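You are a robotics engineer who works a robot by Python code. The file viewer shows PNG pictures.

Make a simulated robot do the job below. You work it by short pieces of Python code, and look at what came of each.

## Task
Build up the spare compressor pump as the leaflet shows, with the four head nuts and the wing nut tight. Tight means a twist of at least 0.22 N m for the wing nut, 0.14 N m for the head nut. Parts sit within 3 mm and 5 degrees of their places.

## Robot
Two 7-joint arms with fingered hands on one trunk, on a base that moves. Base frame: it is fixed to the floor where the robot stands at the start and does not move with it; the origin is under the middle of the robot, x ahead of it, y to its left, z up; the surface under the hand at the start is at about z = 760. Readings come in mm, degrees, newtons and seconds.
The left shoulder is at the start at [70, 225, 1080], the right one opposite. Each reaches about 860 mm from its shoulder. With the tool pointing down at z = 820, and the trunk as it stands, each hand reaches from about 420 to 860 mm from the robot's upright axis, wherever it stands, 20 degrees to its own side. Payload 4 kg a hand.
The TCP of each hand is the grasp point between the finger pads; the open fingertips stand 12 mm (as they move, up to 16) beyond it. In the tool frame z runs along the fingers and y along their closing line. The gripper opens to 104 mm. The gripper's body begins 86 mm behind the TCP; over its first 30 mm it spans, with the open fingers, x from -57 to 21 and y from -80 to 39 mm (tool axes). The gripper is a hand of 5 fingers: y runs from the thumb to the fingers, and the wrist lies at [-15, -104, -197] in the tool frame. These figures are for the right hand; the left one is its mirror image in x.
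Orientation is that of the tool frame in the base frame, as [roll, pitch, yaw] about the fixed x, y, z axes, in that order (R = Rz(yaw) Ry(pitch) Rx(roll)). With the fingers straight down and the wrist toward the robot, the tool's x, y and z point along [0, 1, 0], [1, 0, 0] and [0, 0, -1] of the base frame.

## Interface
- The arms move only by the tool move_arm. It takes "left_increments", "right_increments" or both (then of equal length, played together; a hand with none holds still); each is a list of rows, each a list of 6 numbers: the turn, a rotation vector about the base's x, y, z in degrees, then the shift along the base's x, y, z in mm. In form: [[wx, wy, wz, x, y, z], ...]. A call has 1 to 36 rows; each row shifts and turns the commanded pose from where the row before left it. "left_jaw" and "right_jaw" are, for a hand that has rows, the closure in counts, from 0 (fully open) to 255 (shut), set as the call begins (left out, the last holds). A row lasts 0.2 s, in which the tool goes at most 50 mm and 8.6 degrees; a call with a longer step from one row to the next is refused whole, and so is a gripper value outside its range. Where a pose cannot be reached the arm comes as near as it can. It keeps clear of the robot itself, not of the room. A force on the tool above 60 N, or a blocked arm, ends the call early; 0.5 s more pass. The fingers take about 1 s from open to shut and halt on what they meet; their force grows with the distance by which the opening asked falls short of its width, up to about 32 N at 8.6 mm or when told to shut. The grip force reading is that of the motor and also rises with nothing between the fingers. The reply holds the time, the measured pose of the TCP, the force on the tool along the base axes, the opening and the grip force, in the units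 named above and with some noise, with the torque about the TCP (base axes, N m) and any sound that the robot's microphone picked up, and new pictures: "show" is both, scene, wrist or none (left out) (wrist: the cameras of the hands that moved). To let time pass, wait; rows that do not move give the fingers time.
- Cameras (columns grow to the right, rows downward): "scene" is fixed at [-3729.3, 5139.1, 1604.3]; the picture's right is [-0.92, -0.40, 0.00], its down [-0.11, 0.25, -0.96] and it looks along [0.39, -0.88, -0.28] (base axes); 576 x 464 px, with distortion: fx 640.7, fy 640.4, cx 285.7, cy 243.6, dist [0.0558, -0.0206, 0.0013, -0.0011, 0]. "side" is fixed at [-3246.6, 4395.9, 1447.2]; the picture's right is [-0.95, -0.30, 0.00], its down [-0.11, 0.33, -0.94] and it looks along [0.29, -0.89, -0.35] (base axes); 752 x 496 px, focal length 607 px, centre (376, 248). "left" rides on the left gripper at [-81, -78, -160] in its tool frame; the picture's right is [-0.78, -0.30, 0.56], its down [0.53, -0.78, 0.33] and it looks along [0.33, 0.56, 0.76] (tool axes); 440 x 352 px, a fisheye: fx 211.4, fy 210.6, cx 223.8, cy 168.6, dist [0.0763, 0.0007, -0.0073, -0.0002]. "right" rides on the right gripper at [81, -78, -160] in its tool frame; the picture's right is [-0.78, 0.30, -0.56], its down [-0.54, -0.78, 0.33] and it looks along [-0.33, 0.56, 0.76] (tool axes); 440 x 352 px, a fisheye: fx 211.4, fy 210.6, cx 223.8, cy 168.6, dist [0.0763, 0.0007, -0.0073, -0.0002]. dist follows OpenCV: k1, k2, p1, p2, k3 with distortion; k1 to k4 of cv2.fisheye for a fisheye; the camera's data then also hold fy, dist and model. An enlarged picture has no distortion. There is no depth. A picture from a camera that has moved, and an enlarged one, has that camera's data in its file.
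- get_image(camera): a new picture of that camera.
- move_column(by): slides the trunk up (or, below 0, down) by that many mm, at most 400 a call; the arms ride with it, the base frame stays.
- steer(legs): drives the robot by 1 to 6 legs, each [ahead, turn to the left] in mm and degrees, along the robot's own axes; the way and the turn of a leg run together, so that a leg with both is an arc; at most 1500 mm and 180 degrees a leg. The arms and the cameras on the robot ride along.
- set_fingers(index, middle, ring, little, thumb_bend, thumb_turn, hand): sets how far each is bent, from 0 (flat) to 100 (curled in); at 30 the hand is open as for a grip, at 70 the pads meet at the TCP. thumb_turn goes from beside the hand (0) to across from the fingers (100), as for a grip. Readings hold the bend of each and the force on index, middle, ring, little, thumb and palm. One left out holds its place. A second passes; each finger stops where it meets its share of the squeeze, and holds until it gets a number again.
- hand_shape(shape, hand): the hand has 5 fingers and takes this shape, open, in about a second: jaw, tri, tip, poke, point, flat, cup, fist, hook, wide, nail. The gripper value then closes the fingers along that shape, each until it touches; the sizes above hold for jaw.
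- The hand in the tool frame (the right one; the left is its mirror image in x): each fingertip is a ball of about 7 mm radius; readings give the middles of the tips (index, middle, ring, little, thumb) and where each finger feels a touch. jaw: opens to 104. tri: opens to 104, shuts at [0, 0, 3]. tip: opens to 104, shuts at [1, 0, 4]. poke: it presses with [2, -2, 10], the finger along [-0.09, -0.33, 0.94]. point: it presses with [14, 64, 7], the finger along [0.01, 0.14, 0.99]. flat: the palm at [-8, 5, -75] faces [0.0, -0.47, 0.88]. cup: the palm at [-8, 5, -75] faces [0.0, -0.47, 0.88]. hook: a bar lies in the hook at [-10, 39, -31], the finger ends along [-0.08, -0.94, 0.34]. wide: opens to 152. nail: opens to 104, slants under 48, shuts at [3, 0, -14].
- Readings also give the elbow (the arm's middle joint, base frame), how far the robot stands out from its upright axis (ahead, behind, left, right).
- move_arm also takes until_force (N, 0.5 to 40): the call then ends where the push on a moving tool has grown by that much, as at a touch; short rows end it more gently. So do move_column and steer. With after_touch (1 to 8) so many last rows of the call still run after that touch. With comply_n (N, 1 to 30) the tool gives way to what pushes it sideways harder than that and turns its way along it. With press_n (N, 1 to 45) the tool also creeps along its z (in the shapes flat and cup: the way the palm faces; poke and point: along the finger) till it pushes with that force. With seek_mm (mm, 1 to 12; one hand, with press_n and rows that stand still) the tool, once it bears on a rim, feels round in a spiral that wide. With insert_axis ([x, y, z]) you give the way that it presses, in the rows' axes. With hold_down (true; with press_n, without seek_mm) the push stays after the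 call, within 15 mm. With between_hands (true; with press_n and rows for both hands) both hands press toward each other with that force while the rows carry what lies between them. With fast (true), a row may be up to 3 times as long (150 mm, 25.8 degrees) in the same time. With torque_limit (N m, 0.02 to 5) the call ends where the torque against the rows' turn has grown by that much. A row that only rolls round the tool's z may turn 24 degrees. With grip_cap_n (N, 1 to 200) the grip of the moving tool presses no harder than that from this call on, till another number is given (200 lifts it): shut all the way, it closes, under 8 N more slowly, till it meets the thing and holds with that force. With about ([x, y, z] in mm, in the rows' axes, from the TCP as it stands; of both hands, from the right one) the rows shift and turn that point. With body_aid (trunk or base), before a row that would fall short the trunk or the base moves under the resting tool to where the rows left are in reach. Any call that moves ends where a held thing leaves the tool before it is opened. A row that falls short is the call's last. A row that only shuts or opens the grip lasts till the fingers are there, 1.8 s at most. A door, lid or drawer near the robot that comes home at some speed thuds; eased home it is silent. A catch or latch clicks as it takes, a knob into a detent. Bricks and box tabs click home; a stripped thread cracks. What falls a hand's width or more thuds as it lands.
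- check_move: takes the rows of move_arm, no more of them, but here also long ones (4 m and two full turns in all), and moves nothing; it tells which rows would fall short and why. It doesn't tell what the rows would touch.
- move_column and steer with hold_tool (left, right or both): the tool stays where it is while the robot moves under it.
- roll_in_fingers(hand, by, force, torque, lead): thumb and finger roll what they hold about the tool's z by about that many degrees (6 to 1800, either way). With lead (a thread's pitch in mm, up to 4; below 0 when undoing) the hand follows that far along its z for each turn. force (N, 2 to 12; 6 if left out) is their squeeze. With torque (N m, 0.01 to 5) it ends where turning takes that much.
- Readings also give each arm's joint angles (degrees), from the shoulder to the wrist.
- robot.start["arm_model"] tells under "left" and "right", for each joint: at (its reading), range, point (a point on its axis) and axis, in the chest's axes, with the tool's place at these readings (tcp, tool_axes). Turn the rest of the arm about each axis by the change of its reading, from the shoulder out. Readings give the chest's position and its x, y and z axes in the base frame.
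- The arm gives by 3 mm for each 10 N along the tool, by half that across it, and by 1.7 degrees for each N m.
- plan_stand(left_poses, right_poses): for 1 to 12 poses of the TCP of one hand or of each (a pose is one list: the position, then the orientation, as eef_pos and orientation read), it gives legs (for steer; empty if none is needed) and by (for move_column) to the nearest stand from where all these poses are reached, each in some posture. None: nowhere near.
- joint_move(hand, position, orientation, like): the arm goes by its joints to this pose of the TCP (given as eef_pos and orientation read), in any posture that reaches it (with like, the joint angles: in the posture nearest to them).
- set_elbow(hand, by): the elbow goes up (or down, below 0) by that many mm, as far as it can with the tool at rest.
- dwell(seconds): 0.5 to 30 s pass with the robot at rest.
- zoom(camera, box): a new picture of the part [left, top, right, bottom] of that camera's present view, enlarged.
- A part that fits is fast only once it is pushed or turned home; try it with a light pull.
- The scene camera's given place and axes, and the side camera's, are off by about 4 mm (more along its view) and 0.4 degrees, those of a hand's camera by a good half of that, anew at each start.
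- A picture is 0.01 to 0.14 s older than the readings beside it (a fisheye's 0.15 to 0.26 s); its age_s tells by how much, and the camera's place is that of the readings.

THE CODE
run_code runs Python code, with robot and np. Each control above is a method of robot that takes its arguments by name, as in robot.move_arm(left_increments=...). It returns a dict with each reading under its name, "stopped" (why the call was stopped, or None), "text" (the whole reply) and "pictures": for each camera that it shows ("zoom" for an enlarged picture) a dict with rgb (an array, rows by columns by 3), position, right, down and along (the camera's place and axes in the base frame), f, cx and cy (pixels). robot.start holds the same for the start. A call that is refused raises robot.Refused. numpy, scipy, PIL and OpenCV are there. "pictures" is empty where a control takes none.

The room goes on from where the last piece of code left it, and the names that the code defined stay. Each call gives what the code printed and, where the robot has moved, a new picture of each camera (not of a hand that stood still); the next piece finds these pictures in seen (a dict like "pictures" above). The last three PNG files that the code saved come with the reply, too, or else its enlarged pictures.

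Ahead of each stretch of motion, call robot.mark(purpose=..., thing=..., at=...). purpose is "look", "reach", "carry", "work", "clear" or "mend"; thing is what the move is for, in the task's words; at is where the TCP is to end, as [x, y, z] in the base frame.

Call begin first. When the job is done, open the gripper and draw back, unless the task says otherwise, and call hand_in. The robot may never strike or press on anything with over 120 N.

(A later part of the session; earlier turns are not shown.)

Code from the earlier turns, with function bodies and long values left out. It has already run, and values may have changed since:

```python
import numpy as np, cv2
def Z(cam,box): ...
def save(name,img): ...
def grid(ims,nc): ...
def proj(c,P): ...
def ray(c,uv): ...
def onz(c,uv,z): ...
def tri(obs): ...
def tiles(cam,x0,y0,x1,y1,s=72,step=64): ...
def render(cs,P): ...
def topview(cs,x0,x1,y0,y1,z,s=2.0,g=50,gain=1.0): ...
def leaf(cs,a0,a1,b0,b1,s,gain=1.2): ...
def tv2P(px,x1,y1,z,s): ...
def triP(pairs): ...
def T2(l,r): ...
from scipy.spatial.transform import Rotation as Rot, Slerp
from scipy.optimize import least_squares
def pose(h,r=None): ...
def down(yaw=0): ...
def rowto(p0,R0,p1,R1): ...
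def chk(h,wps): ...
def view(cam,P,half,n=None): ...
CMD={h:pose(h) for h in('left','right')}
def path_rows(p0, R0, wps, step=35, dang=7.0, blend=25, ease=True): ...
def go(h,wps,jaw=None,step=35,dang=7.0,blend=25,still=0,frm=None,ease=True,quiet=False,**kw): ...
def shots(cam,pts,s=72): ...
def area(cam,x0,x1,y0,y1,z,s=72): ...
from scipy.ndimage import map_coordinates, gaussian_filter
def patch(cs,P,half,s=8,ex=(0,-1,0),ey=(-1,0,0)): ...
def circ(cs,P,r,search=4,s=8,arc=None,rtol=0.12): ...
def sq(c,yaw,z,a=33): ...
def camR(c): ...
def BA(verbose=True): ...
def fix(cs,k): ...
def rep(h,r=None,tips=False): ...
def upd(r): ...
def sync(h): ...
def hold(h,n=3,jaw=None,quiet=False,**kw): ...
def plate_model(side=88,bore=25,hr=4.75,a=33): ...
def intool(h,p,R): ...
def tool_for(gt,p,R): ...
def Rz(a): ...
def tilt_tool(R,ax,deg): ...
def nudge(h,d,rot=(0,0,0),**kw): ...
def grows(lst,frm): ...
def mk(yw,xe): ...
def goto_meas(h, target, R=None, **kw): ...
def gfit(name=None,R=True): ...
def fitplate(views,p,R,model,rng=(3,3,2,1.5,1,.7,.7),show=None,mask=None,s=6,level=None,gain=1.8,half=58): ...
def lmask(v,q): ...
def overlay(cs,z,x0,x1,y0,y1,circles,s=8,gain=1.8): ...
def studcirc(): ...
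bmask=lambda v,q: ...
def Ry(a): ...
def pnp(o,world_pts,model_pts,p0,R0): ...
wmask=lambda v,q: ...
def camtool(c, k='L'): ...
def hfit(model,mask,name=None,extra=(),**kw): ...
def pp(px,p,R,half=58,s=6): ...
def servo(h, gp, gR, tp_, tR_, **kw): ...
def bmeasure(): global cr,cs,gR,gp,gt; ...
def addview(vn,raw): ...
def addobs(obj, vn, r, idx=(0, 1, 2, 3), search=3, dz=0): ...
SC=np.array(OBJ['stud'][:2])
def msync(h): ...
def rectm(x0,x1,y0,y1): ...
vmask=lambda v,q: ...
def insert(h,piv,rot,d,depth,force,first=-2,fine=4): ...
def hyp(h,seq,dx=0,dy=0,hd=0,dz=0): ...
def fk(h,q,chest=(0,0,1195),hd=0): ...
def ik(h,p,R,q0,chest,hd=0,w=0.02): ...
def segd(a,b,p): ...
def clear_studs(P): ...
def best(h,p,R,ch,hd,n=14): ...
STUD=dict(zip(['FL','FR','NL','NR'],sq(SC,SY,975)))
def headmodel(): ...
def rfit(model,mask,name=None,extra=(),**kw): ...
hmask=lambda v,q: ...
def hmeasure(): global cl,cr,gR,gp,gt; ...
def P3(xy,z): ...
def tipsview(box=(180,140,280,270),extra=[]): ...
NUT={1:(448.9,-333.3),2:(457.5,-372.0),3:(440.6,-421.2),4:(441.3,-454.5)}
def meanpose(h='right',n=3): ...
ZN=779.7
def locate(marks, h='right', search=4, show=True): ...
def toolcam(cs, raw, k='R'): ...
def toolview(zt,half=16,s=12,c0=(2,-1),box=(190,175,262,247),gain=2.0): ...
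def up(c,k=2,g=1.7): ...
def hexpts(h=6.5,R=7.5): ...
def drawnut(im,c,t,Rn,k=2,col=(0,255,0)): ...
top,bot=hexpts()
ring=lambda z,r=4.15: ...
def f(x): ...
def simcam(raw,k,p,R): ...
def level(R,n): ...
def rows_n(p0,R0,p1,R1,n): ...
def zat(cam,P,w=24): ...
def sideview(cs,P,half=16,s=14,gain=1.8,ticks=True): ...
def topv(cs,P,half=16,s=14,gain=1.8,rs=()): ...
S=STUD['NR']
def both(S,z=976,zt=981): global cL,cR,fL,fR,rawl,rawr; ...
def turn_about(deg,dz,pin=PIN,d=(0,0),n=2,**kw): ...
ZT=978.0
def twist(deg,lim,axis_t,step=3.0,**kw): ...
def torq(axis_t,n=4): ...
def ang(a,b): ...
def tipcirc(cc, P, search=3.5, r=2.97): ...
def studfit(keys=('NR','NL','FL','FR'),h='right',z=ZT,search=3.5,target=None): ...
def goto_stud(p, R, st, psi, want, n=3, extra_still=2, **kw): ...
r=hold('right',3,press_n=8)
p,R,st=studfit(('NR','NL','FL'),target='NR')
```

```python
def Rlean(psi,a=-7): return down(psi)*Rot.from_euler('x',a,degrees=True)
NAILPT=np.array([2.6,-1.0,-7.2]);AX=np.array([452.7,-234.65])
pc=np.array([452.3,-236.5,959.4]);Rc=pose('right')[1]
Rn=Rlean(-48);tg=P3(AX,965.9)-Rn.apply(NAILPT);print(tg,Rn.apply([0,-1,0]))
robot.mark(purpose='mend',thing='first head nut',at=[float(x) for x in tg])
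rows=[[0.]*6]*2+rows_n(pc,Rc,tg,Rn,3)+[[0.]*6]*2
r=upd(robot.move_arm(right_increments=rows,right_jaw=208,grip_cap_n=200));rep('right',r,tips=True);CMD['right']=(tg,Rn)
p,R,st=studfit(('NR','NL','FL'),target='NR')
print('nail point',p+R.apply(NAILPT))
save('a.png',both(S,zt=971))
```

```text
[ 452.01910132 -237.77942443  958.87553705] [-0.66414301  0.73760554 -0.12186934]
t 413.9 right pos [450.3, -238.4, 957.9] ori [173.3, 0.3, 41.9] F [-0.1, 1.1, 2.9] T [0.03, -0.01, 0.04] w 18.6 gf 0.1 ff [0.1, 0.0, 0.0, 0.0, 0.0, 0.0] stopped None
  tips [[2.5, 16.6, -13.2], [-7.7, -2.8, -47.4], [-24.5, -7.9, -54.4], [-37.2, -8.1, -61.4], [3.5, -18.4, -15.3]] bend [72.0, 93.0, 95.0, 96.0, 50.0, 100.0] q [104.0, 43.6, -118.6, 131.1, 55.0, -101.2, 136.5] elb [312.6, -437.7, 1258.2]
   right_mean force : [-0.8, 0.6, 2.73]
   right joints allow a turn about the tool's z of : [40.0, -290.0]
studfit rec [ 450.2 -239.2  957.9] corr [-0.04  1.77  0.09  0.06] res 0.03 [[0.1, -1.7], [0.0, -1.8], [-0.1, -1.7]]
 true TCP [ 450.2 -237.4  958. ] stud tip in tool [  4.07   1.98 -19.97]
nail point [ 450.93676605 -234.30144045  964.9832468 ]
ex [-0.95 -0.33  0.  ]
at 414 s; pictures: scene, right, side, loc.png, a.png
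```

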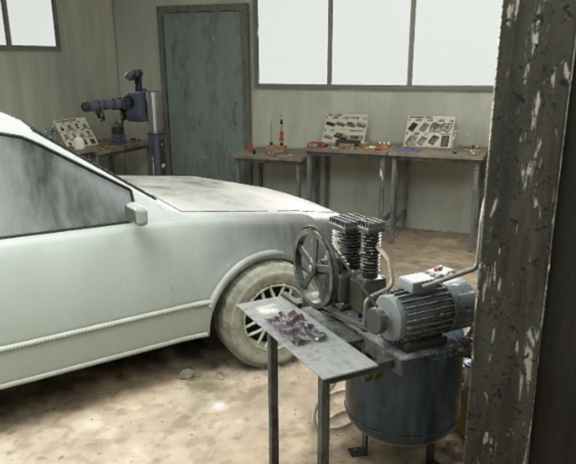

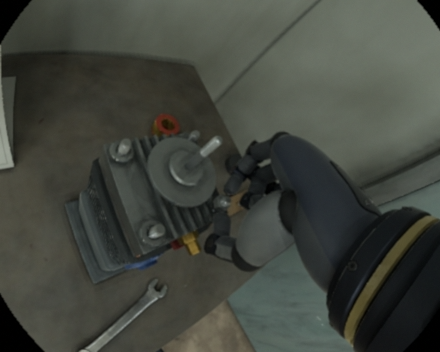

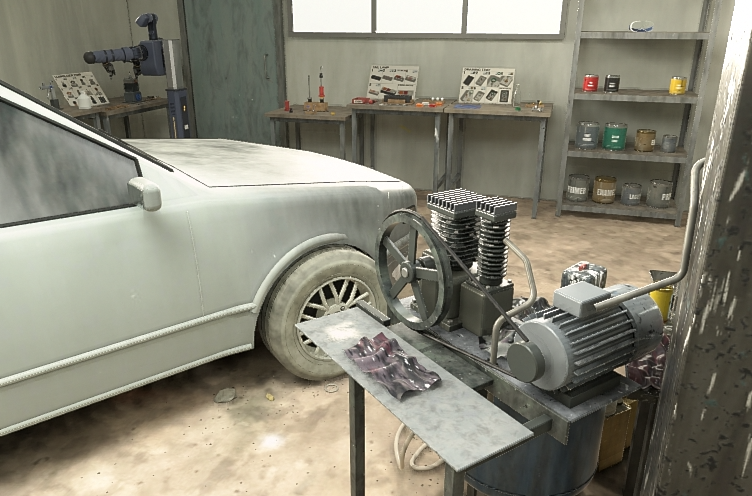

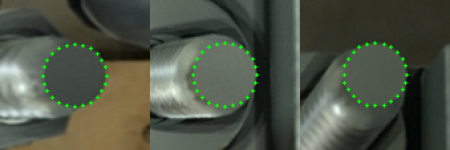

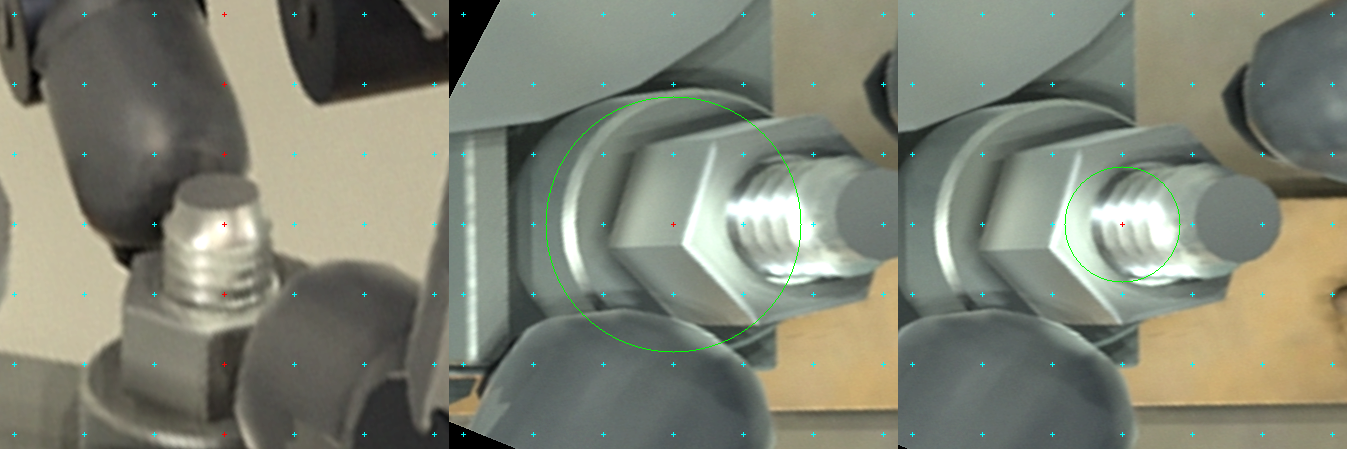

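```python
robot.mark(purpose='work',thing='first head nut',at=[452.,-238.,958.])
r=upd(robot.move_arm(right_increments=[[0,0,0,1.9,0,0],[0.]*6],right_jaw=226));rep('right',r,tips=True)
r=upd(robot.move_arm(right_increments=[[0,0,0,0,0,-1.5],[0,0,0,0,0,-1.0]],right_jaw=255));rep('right',r,tips=True)
ok=r['right_fingertips'][0][1]-r['right_fingertips'][4][1]>20.5 and r['right_eef_pos'][2]<961.5
def twist2(deg,lim,pt,step=3.5,dz=0.0,**kw):
    p,R=pose('right');ab=R.apply(pt);n=int(np.ceil(abs(deg)/step))
    rows=[[0.,0.,float(-deg/n),0.,0.,float(dz/n)]]*n
    r=upd(robot.move_arm(right_increments=rows,about=[float(x) for x in ab],torque_limit=lim,**kw));rep('right',r,tips=True);return r
if ok:
    r=twist2(27,0.24,(2.6,-3.0,-10))
    torq((2.6,0.2),3)
c=Z('right',[205,185,241,221]);cf=fix([c],'R')[0]
save('a.png',topv([cf],P3(S,971),half=12,s=30,gain=2.2))
```

```text
t 414.8 right pos [451.5, -238.7, 957.8] ori [173.3, 0.3, 41.9] F [-2.7, 0.4, 2.5] T [-0.01, 0.01, 0.03] w 11.6 gf 9.0 ff [3.4, 0.0, 0.0, 0.1, 4.9, 0.0] stopped None
  tips [[3.6, 10.8, -15.8], [-8.6, -2.9, -48.6], [-24.8, -6.5, -56.9], [-35.5, -8.9, -63.1], [3.5, -13.2, -16.1]] bend [75.0, 94.0, 96.0, 97.0, 50.0, 100.0] q [103.9, 43.4, -118.5, 130.6, 55.0, -101.1, 136.3] elb [311.9, -437.8, 1250.9]
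   right_touch : [[0.2, 4.2, -11.6], None, None, None, [0.3, -8.2, -8.8]]
   right joints allow a turn about the tool's z of : [40.0, -100.0]
t 415.7 right pos [452.6, -237.9, 958.1] ori [173.3, 0.3, 41.9] F [-1.9, -0.1, 8.3] T [0.08, 0.01, 0.01] w 9.0 gf 31.9 ff [26.6, 0.1, 0.1, 0.1, 28.4, 0.1] stopped None
  tips [[2.0, 11.1, -14.4], [-9.5, -2.5, -58.1], [-24.8, -5.4, -63.9], [-36.5, -5.1, -69.8], [1.9, -12.8, -16.6]] bend [74.0, 100.0, 100.0, 100.0, 50.0, 100.0] q [103.9, 43.5, -118.5, 130.6, 54.8, -101.0, 136.2] elb [313.7, -442.3, 1254.9]
   right_touch : [[0.1, 5.9, -8.4], None, None, None, [-1.7, -8.0, -7.6]]
   right joints allow a turn about the tool's z of : [40.0, -100.0]
t 418.2 right pos [451.5, -237.4, 961.7] ori [172.8, -0.3, 15.2] F [0.8, 4.8, 15.7] T [-0.01, -0.03, 0.02] w 5.8 gf 32.0 ff [25.3, 0.1, 0.0, 0.0, 30.2, 0.0] stopped None
  tips [[3.9, 7.6, -14.9], [-9.4, -2.3, -58.6], [-25.1, -4.3, -64.8], [-38.7, -4.6, -70.2], [0.4, -8.6, -17.8]] bend [75.0, 100.0, 100.0, 100.0, 100.0, 100.0] q [104.3, 34.6, -117.9, 119.4, 73.9, -108.1, 157.4] elb [343.7, -396.1, 1265.8]
   right_touch : [[1.0, 2.8, -10.4], None, None, None, [0.9, -3.4, -9.9]]
   right joints allow a turn about the tool's z of : [20.0, -120.0]
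torque about the stud [0.032 0.021 0.02 ] mean 0.024 F [ 0.59  4.15 15.28] [26.1, 0.0, 0.0, 0.0, 29.9, 0.0]
at 420 s; pictures: scene, right, side, a.png
```

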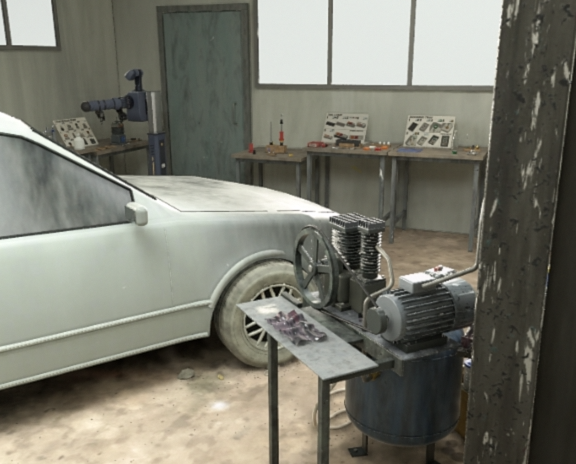

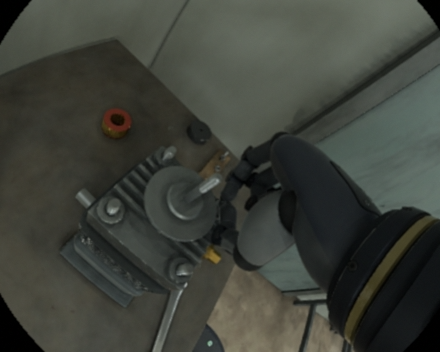

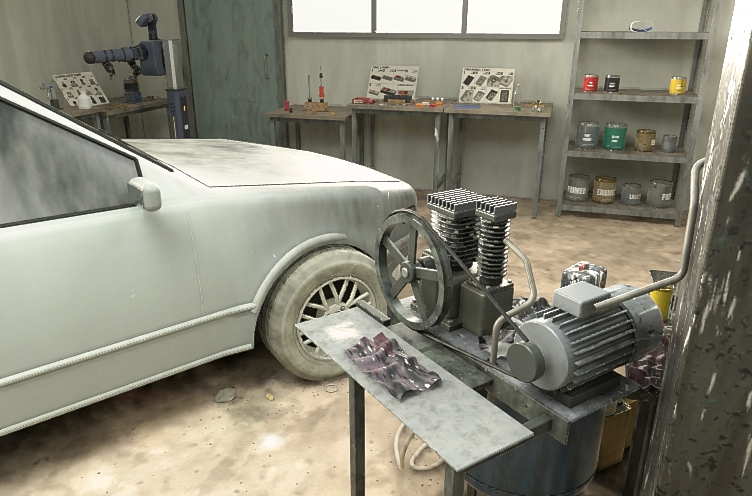

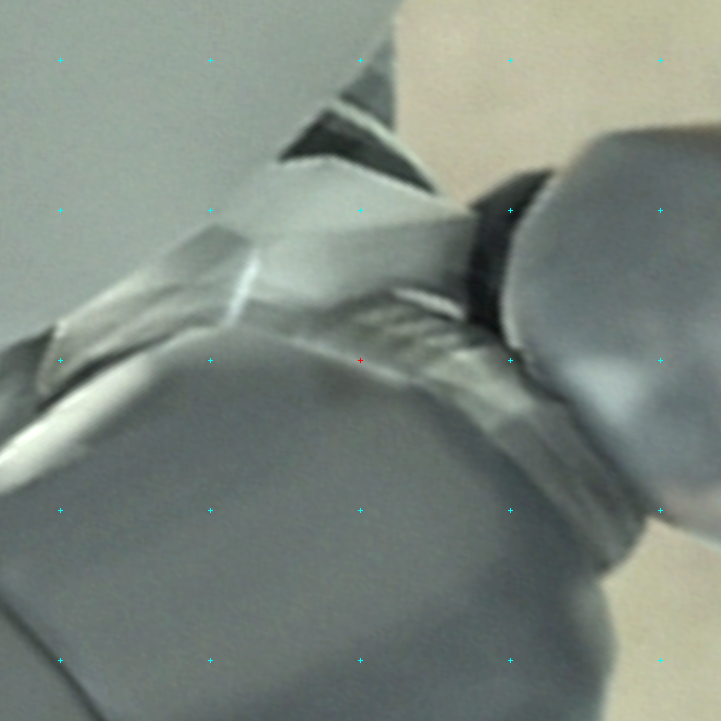

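```python
Rc=Rlean(-48);pc=tg+[1.9,0,-2.5];c_=pc+Rc.apply([2.6,-3,-10]);pc=c_+Rz(-27).apply(pc-c_);Rc=Rz(-27)*Rc;print(pc)
PICK=np.array([2.9,-0.5,0])
Rn=down(90);hov=P3(NUT[2],790)-Rn.apply(PICK)
wps=[(pc+[0,-1,30],Rz(3)*Rc),(np.array([452,-325,992.]),down(-45)),(np.array([458,-372,935.]),down(40)),(hov+[0,0,25],down(86)),(hov,Rn)]
rows=[[0.]*6]+path_rows(pc,Rc,wps,step=36,dang=8.0,blend=18)+[[0.]*6]*2
print(len(rows),robot.check_move(right_increments=rows)['text'].split('\n')[0])
print(np.round(rows[:6],1))
```

```text
[ 451.61806723 -237.64747739  956.37553705]
27 every row is in reach
[[  0.    0.    0.    0.    0.    0. ]
 [  0.    0.    1.    0.   -0.3  10.5]
 [  0.4   0.2   3.3   0.   -5.9  17. ]
 [  1.5   0.9   7.2   0.1 -22.2   4.3]
 [  1.7   1.    7.5   0.1 -24.1   1.6]
 [  1.7   1.    7.5   0.1 -23.9   1.5]]
at 420 s; pictures: scene, side
```

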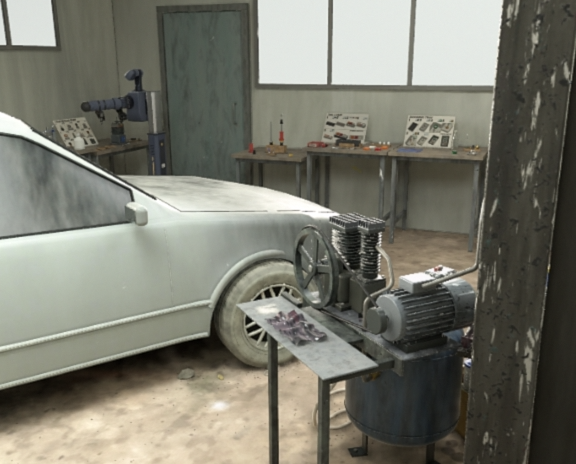

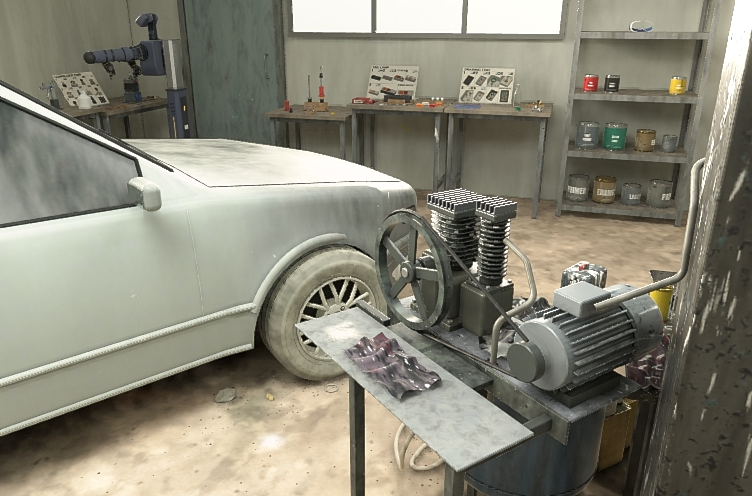

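```python
robot.mark(purpose='reach',thing='second head nut',at=[float(hov[0]),float(hov[1]),762.])
r=upd(robot.move_arm(right_increments=rows,right_jaw=199));rep('right',r,tips=True);CMD['right']=(hov,Rn)
save('a.png',tipsview((150,120,300,270)))
cL,rawl=zat('left',P3(SC,975),60);save('b.png',up(cL))
```

```text
t 427.4 right pos [460.6, -371.2, 789.2] ori [-179.7, 0.1, 179.8] F [0.4, -0.4, 0.4] T [-0.01, 0.02, 0.0] w 23.0 gf 0.0 ff [0.1, 0.0, 0.0, 0.0, 0.0, 0.0] stopped None
  tips [[3.3, 19.2, -13.8], [-9.4, -4.2, -47.5], [-25.2, -6.5, -56.2], [-36.5, -8.8, -60.9], [2.7, -19.3, -15.3]] bend [72.0, 93.0, 95.0, 96.0, 50.0, 100.0] q [79.3, 64.3, -115.4, 77.9, 138.2, -54.4, -103.5] elb [222.9, -513.8, 1166.2]
   right_mean force : [0.06, -0.15, -0.29]
   right joints allow a turn about the tool's z of : [50.0, -110.0]
at 427 s; pictures: scene, right, side, a.png, b.png
```

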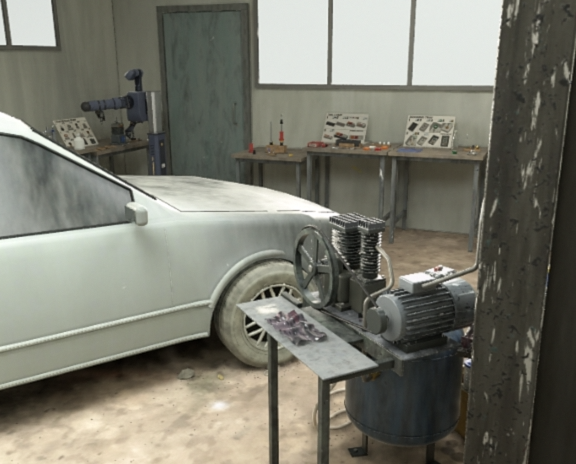

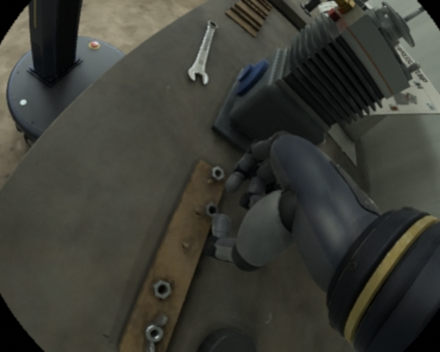

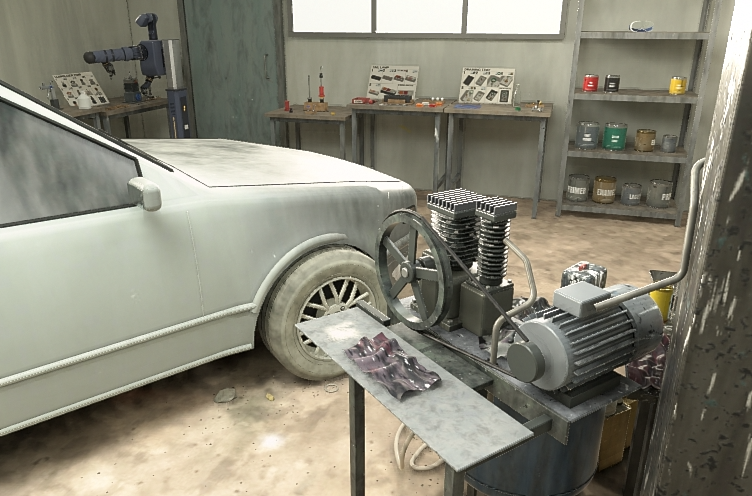

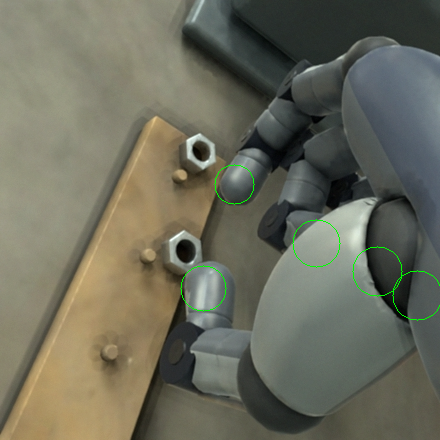

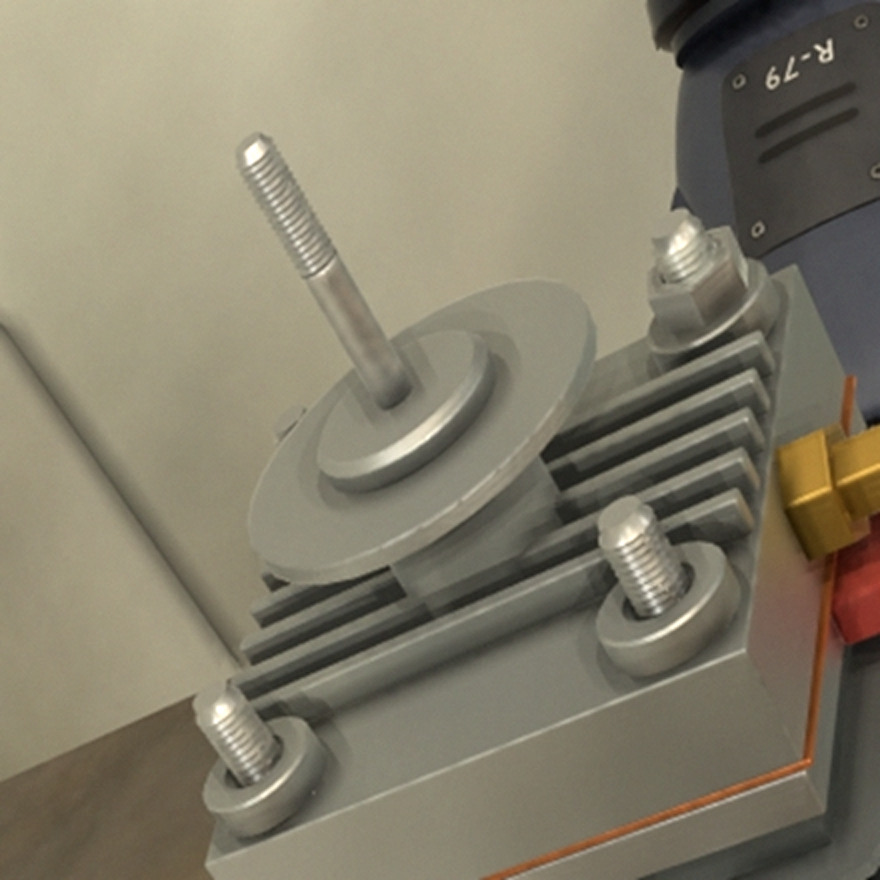

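```python
p,R=locate([(P3(NUT[n],ZN),4.15) for n in (1,2,4)],search=5)
print(p,'nut in tool',R.inv().apply(P3(NUT[2],ZN)-p))
cc=fix(area('right',435,470,-390,-355,776),'R')
save('a.png',topv(cc,P3(NUT[2],ZN),half=20,s=14,rs=(4.15,)))
```

```text
locate: rec [ 460.5 -373.4  787.7] corr [-1.41  2.43  0.56] res [0.06, 0.09, 0.03] r [np.float64(4.15), np.float64(4.14), np.float64(4.19)]
[ 459.07552304 -370.94410851  788.2588123 ] nut in tool [ 1.56958574 -0.97484768  8.56951109]
at 427 s; pictures: loc.png, a.png
```

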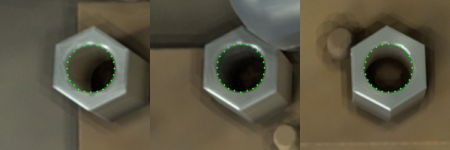

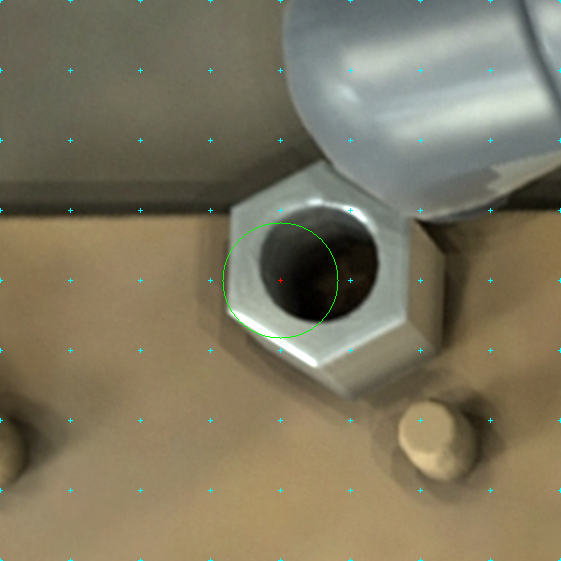

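```python
def pick(nutP,p,R,psi,lean=-3,want=(3.0,-0.9,-13.5),cap=5):
    Rn=Rlean(psi,lean);tg=np.array(nutP)-Rn.apply(want);pc,Rc=CMD['right'];tc=pc+(tg-p)
    rows=path_rows(pc,Rc,[(np.array([tc[0],tc[1],tc[2]+11]),Rn),(tc,Rn)],step=10,blend=4)
    r=upd(robot.move_arm(right_increments=rows));rep('right',r)
    r=hold('right',4,press_n=3,quiet=True);rep('right',r)
    if r['right_contact_force'][2]<1.5:
        r=hold('right',2,press_n=3,quiet=True);rep('right',r)
    return r,Rn
r,Rn=pick(P3(NUT[2],ZN),p,R,88.5)
im,tc=toolview(-15.8);save('a.png',im)
p,R=locate([(P3(NUT[n],ZN),4.15) for n in (1,4)],search=5)
print(p,'nut in tool',R.inv().apply(P3(NUT[2],ZN)-p))
```

```text
t 428.7 right pos [459.9, -370.9, 766.8] ori [177.2, 0.2, 178.3] F [0.2, 0.1, 0.2] T [0.03, 0.03, 0.01] w 23.0 gf 0.2 ff [0.0, 0.0, 0.0, 0.0, 0.0, 0.0] stopped None
   right joints allow a turn about the tool's z of : [50.0, -100.0]
t 429.9 right pos [460.4, -372.1, 762.7] ori [177.3, 0.4, 178.3] F [-1.6, -0.5, 4.1] T [-0.06, -0.02, 0.0] w 22.9 gf 0.1 ff [0.1, 0.0, 0.0, 0.1, 3.8, 0.1] stopped None
   right_mean force : [-0.18, -0.21, 1.05]
   right_touch : [None, None, None, None, [0.3, -20.5, -8.5]]
   right joints allow a turn about the tool's z of : [60.0, -100.0]
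locate: rec [ 460.8 -372.4  761.4] corr [-0.8   1.53  2.15] res [0.01, 0.01] r [np.float64(4.07), np.float64(4.13)]
[ 459.97396375 -370.90667536  763.543925  ] nut in tool [  2.35112135  -0.42459075 -16.20575718]
at 430 s; pictures: scene, right, side, a.png, loc.png
```

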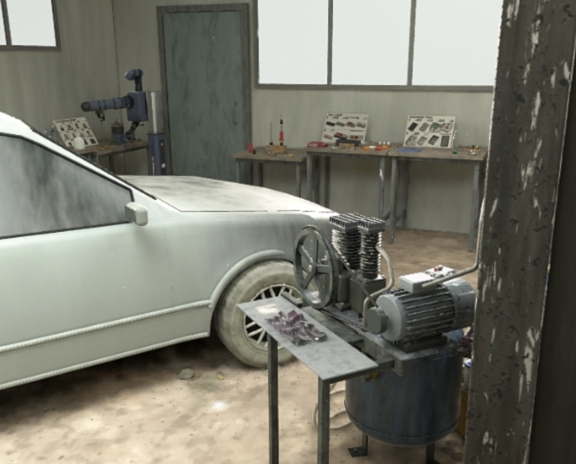

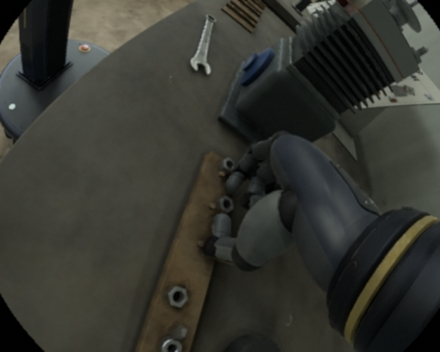

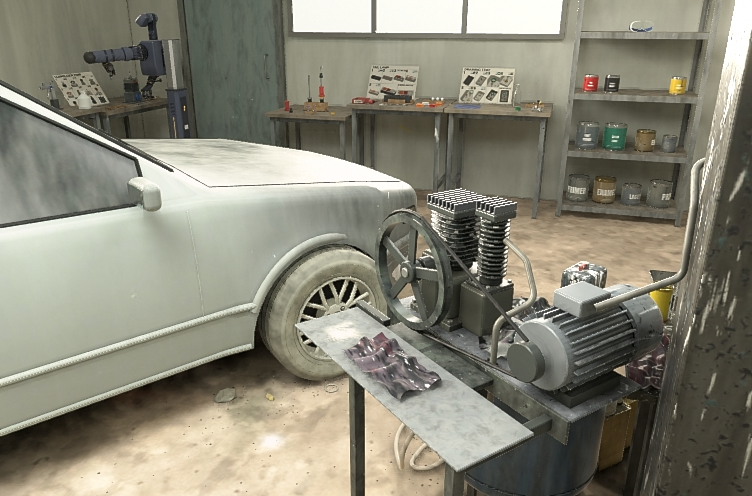

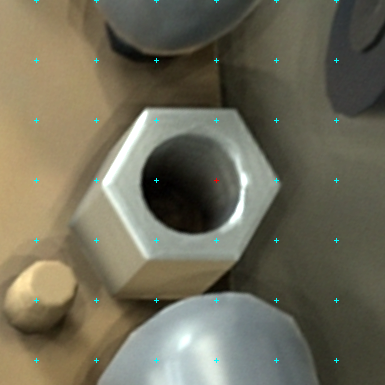

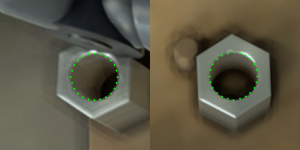

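```python
r=hold('right',5,jaw=255,grip_cap_n=5,press_n=3)
p0,R0=pose('right');p0=np.array([460.4,-371.8,p0[2]-0.9]);R0=Rn
Rn=Rlean(135,-3);NC=np.array([2.6,-1.5,-10.5])
tg=P3(STUD['FL'][:2]+[-0.3,-0.3],978+3.25+8)-Rn.apply(NC)
robot.mark(purpose='carry',thing='second head nut',at=[float(tg[0]),float(tg[1]),966.])
lift=[[0,0,0,0,0,4.],[0,0,0,0,0,8.],[0,0,0,0,0,8.],[0,0,0,0,0,12.]]
wps=[(np.array([490,-350,930.]),Rlean(102,-3)),(np.array([558,-265,1000.]),Rlean(124,-3)),(np.array([550,-185,1000.]),Rn),(tg+[3,2,12],Rn),(tg,Rn)]
rows=lift+path_rows(p0+[0,0,32],R0,wps,step=34,blend=25)+[[0.]*6]*2
t=robot.check_move(right_increments=rows)['text'].split('\n')[0];print(len(rows),t)
if 'every row' in t and r['right_grip_width']>6:
    r=upd(robot.move_arm(right_increments=rows));rep('right',r,tips=True);CMD['right']=(tg,Rn)
    rawr=robot.get_image(camera='right')['pictures']['right'];cR=Z('right',[204,190,240,226])
    cL,rawl=zat('left',P3(STUD['FL'],984),24)
    save('a.png',up(cR));save('b.png',up(cL))
```

```text
t 431.6 right pos [461.0, -369.3, 763.0] ori [177.2, 0.3, 178.4] F [0.9, -0.7, 4.0] T [0.01, 0.02, -0.03] w 8.3 gf 4.8 ff [6.0, 0.0, 0.1, 0.1, 6.2, 0.0] stopped None
  tips [[4.0, 9.6, -13.0], [-7.8, -3.7, -55.0], [-25.3, -7.0, -63.2], [-36.4, -7.2, -67.8], [3.2, -14.0, -15.5]] bend [74.0, 98.0, 100.0, 100.0, 50.0, 100.0] q [72.6, 62.3, -112.1, 72.3, 143.9, -54.4, -109.6] elb [228.6, -505.7, 1144.6]
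   right_mean force : [0.12, -0.23, 2.71]
   right_touch : [[3.5, 5.0, -10.9], None, None, None, [2.0, -8.1, -10.7]]
   right joints allow a turn about the tool's z of : [60.0, -100.0]
20 every row is in reach
t 435.8 right pos [517.4, -161.7, 978.0] ori [177.1, 0.5, -135.0] F [0.3, -1.3, -0.9] T [0.0, -0.01, 0.03] w 8.0 gf 5.3 ff [4.9, 0.1, 0.0, 0.0, 4.8, 0.0] stopped None
  tips [[2.9, 11.1, -12.7], [-8.2, -2.9, -57.0], [-26.1, -4.7, -64.8], [-37.3, -5.9, -70.1], [2.0, -12.4, -15.5]] bend [74.0, 100.0, 100.0, 100.0, 50.0, 100.0] q [95.6, 34.7, -105.6, 72.4, 137.7, -87.1, -103.6] elb [351.1, -400.6, 1221.9]
   right_mean force : [0.21, 0.1, -0.13]
   right_touch : [[1.1, 4.7, -9.9], None, None, None, [1.7, -7.7, -10.8]]
   right joints allow a turn about the tool's z of : [80.0, -90.0]
at 436 s; pictures: scene, right, side, a.png, b.png
```

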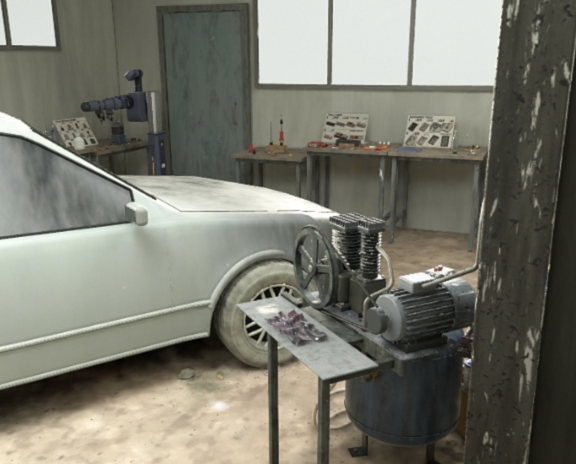

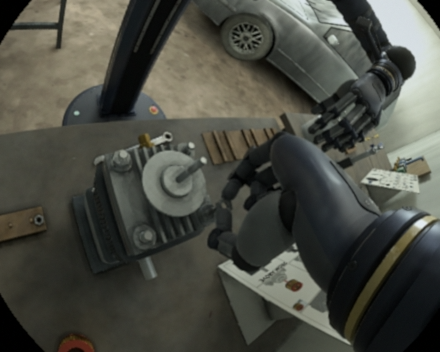

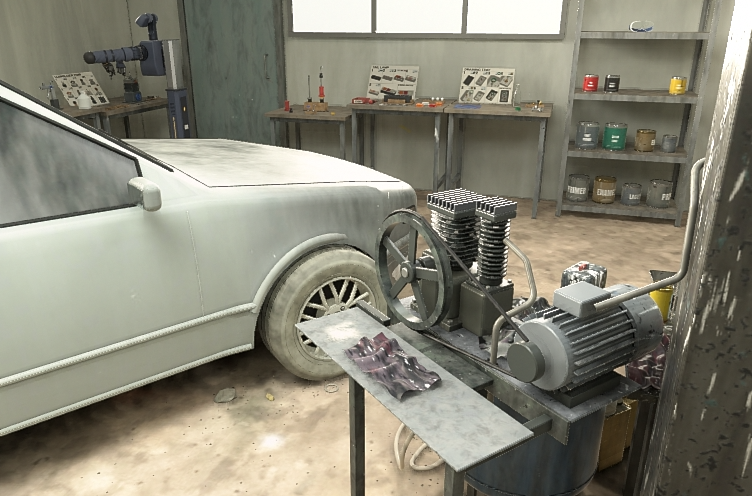

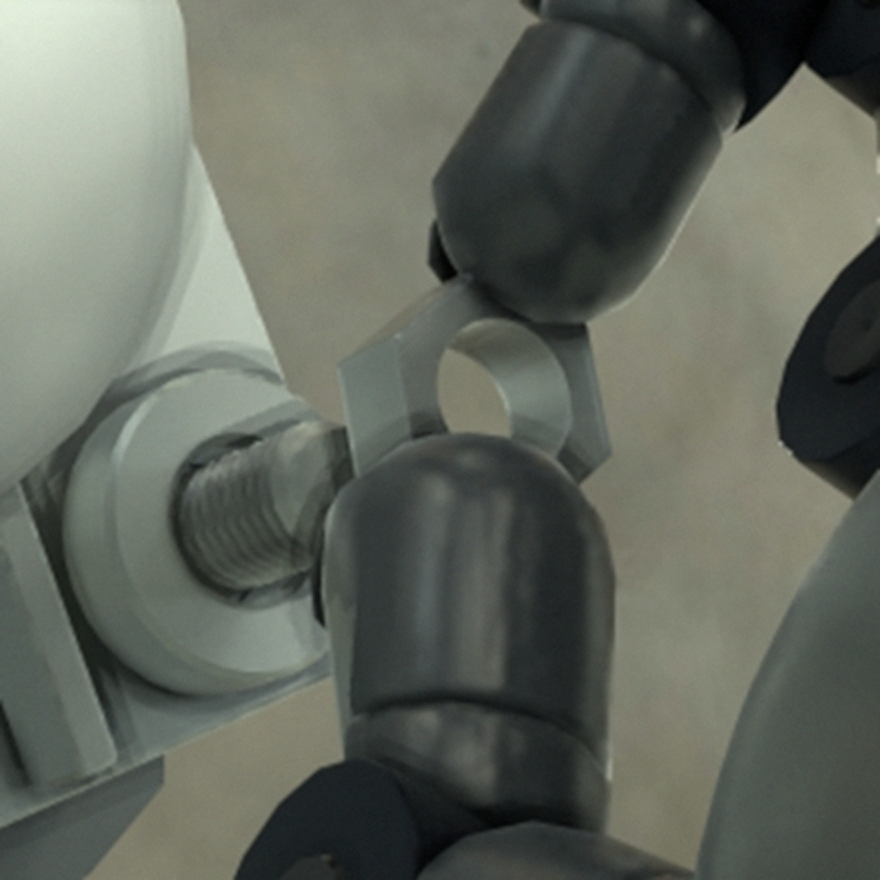

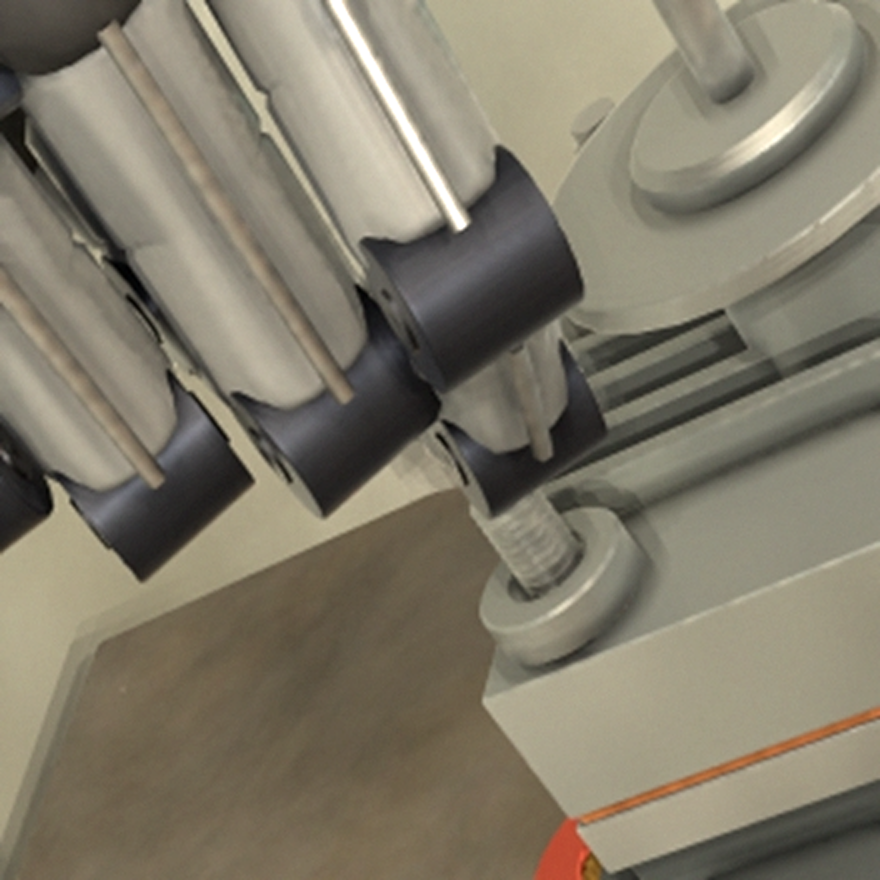

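```python
def fitnut(cR,rawr,obs,eT,eB,ymid,x0=(2,-1,-11,0,0,0),w=10):
    tc=toolcam([cR],rawr)[0]
    def f(x):
        Rn=Rot.from_rotvec(x[3:],degrees=True);pr=lambda X:proj(tc,x[:3]+Rn.apply(X))*2+.5
        e=[(pr(X[None])[0]-np.array(uv)) for X,uv in obs]
        T=pr(ring(-3.25));B=pr(ring(3.25))
        d=[np.linalg.norm(T-np.array(u),axis=1).min() for u in eT]+[np.linalg.norm(B-np.array(u),axis=1).min() for u in eB]
        return np.r_[np.concatenate(e),d,(x[1]-ymid)*w]
    s=least_squares(f,x0,diff_step=None,x_scale=[1,1,1,5,5,5]);Rn=Rot.from_rotvec(s.x[3:],degrees=True)
    print('nut',s.x.round(1),'res',s.fun.round(0),'axis',Rn.apply([0,0,1]).round(2))
    save('a.png',drawnut(up(cR),tc,s.x[:3],Rn));return s.x[:3],Rn
an=np.linspace(0,2*np.pi,1500)
NC,NRot=fitnut(cR,rawr,[(top[0],(398,335)),(top[1],(468,276)),(top[2],(587,323)),(top[3],(609,457)),(bot[0],(340,362))],
   [(438,390),(450,345),(490,319),(545,345),(570,405),(560,450)],[(455,350),(497,382),(511,425)],-0.9)
p,R,st=studfit(('NR','FR'),target='FL')
print('nut centre',p+R.apply(NC),'bottom',p+R.apply(NC+NRot.apply([0,0,3.25])),'axis',R.apply(NRot.apply([0,0,1])).round(3),STUD['FL'])
allR=fix(area('right',440,530,-245,-155,[965,985]),'R')
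save('b.png',np.hstack([topv(allR,P3(STUD['FL'],964.6),rs=(8.6,4.75)),topv(allR,P3(STUD['FR'],964.6),rs=(8.6,4.75)),topv(allR,P3(STUD['NR'],964.6),rs=(8.6,))]))
```

```text
nut [  1.   -0.7 -10.3  -0.9  -4.2  -2.2] res [ -7.   3.  12. -11.   2.   0.   5.  -3.  -4.   3.   1.   2.   5.   2.
   2.   4.   2.   2.   2.   2.] axis [-0.07  0.02  1.  ]
studfit rec [ 518.6 -161.4  977.8] corr [-1.23 -1.65 -0.61 -0.11] res 0.06 [[0.9, 1.9], [1.2, 1.8]]
 true TCP [ 517.4 -163.   977.2] stud tip in tool [ 2.56 -3.84 -1.02]
nut centre [ 517.42623599 -164.67610696  987.40575881] bottom [ 517.46040678 -164.34096086  984.17326605] axis [ 0.011  0.103 -0.995] [ 518.2333697  -167.55552837  975.        ]
at 436 s; pictures: a.png, loc.png, b.png
```

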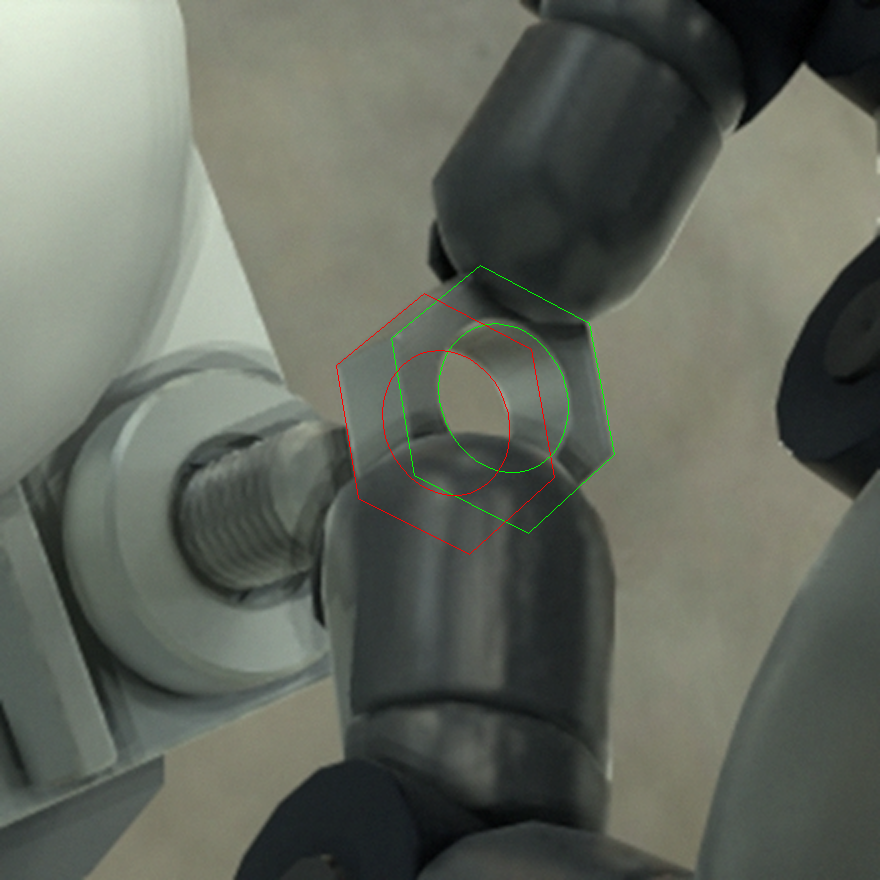

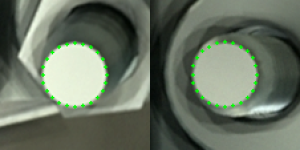

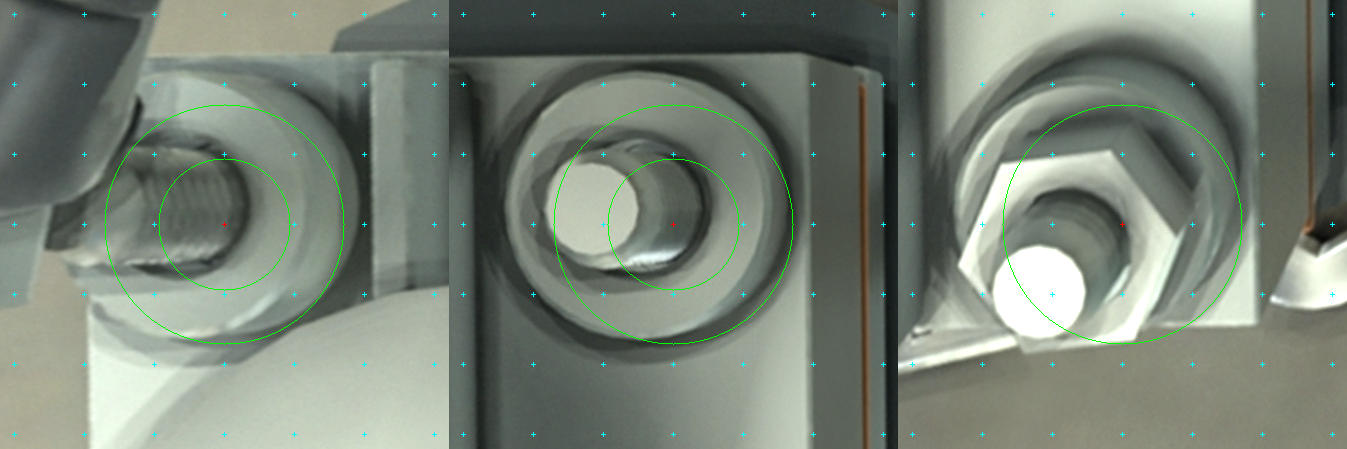

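```python
def place(p,R,NC,NRot,stud,frac=0.7,bias=(0,0),depth=6.0,ztip=ZT):
    bt=NC+NRot.apply([0,0,3.25]);b=p+R.apply(bt);a=R.apply(NRot.apply([0,0,1]))
    v=np.cross(a,[0,0,-1.]);D=Rot.from_rotvec(v*frac)
    b1=np.array([stud[0]+bias[0],stud[1]+bias[1],ztip+2.5]);p1=b1-(D*R).apply(bt)
    n=int(np.ceil((2.5+depth)/1.3))
    rows=rows_n(p,R,p1,D*R,2)+[[0,0,0,0,0,-(2.5+depth)/n]]*n
    r=upd(robot.move_arm(right_increments=[[float(x) for x in q] for q in rows],until_force=1.5));rep('right',r,tips=True)
    pe,Re=pose('right');pc,Rc=CMD['right'];e=pc+(p1-p)
    e[2]=e[2]-2.5-depth if not r['stopped'] else max(e[2]-2.5-depth,pe[2]-0.3)
    CMD['right']=(e,D*Rc);print('cmd',e.round(1));return r
r=place(p,R,NC,NRot,STUD['FL'],bias=(0,0.3))
rawr=robot.get_image(camera='right')['pictures']['right'];cR=Z('right',[204,190,240,226]);save('a.png',up(cR))
```

```text
t 437.7 right pos [518.9, -167.0, 971.0] ori [179.8, -2.9, -135.1] F [0.0, 0.2, 0.4] T [0.0, -0.02, 0.03] w 1.8 gf 4.9 ff [0.1, 0.0, 0.0, 0.0, 0.0, 0.0] stopped stopped in row 7 (right hand): the force on the tool changed by as much as was asked; the commanded pose now lies on the row's line, as far along as the tool got
  tips [[3.6, 4.5, -15.1], [-8.2, -2.9, -57.0], [-25.8, -4.5, -64.6], [-37.3, -5.9, -70.1], [2.8, -9.0, -15.8]] bend [77.0, 100.0, 100.0, 100.0, 100.0, 100.0] q [95.9, 33.1, -106.8, 71.4, 135.5, -88.2, -101.5] elb [355.4, -390.4, 1224.3]
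   right joints allow a turn about the tool's z of : [90.0, -90.0]
   stopped in row 7 (right hand) : the force on the tool changed by as much as was asked; the commanded pose now lies on the row's line, as far along as the tool got
cmd [ 519.  -168.   970.7]
at 438 s; pictures: scene, right, side, a.png
```

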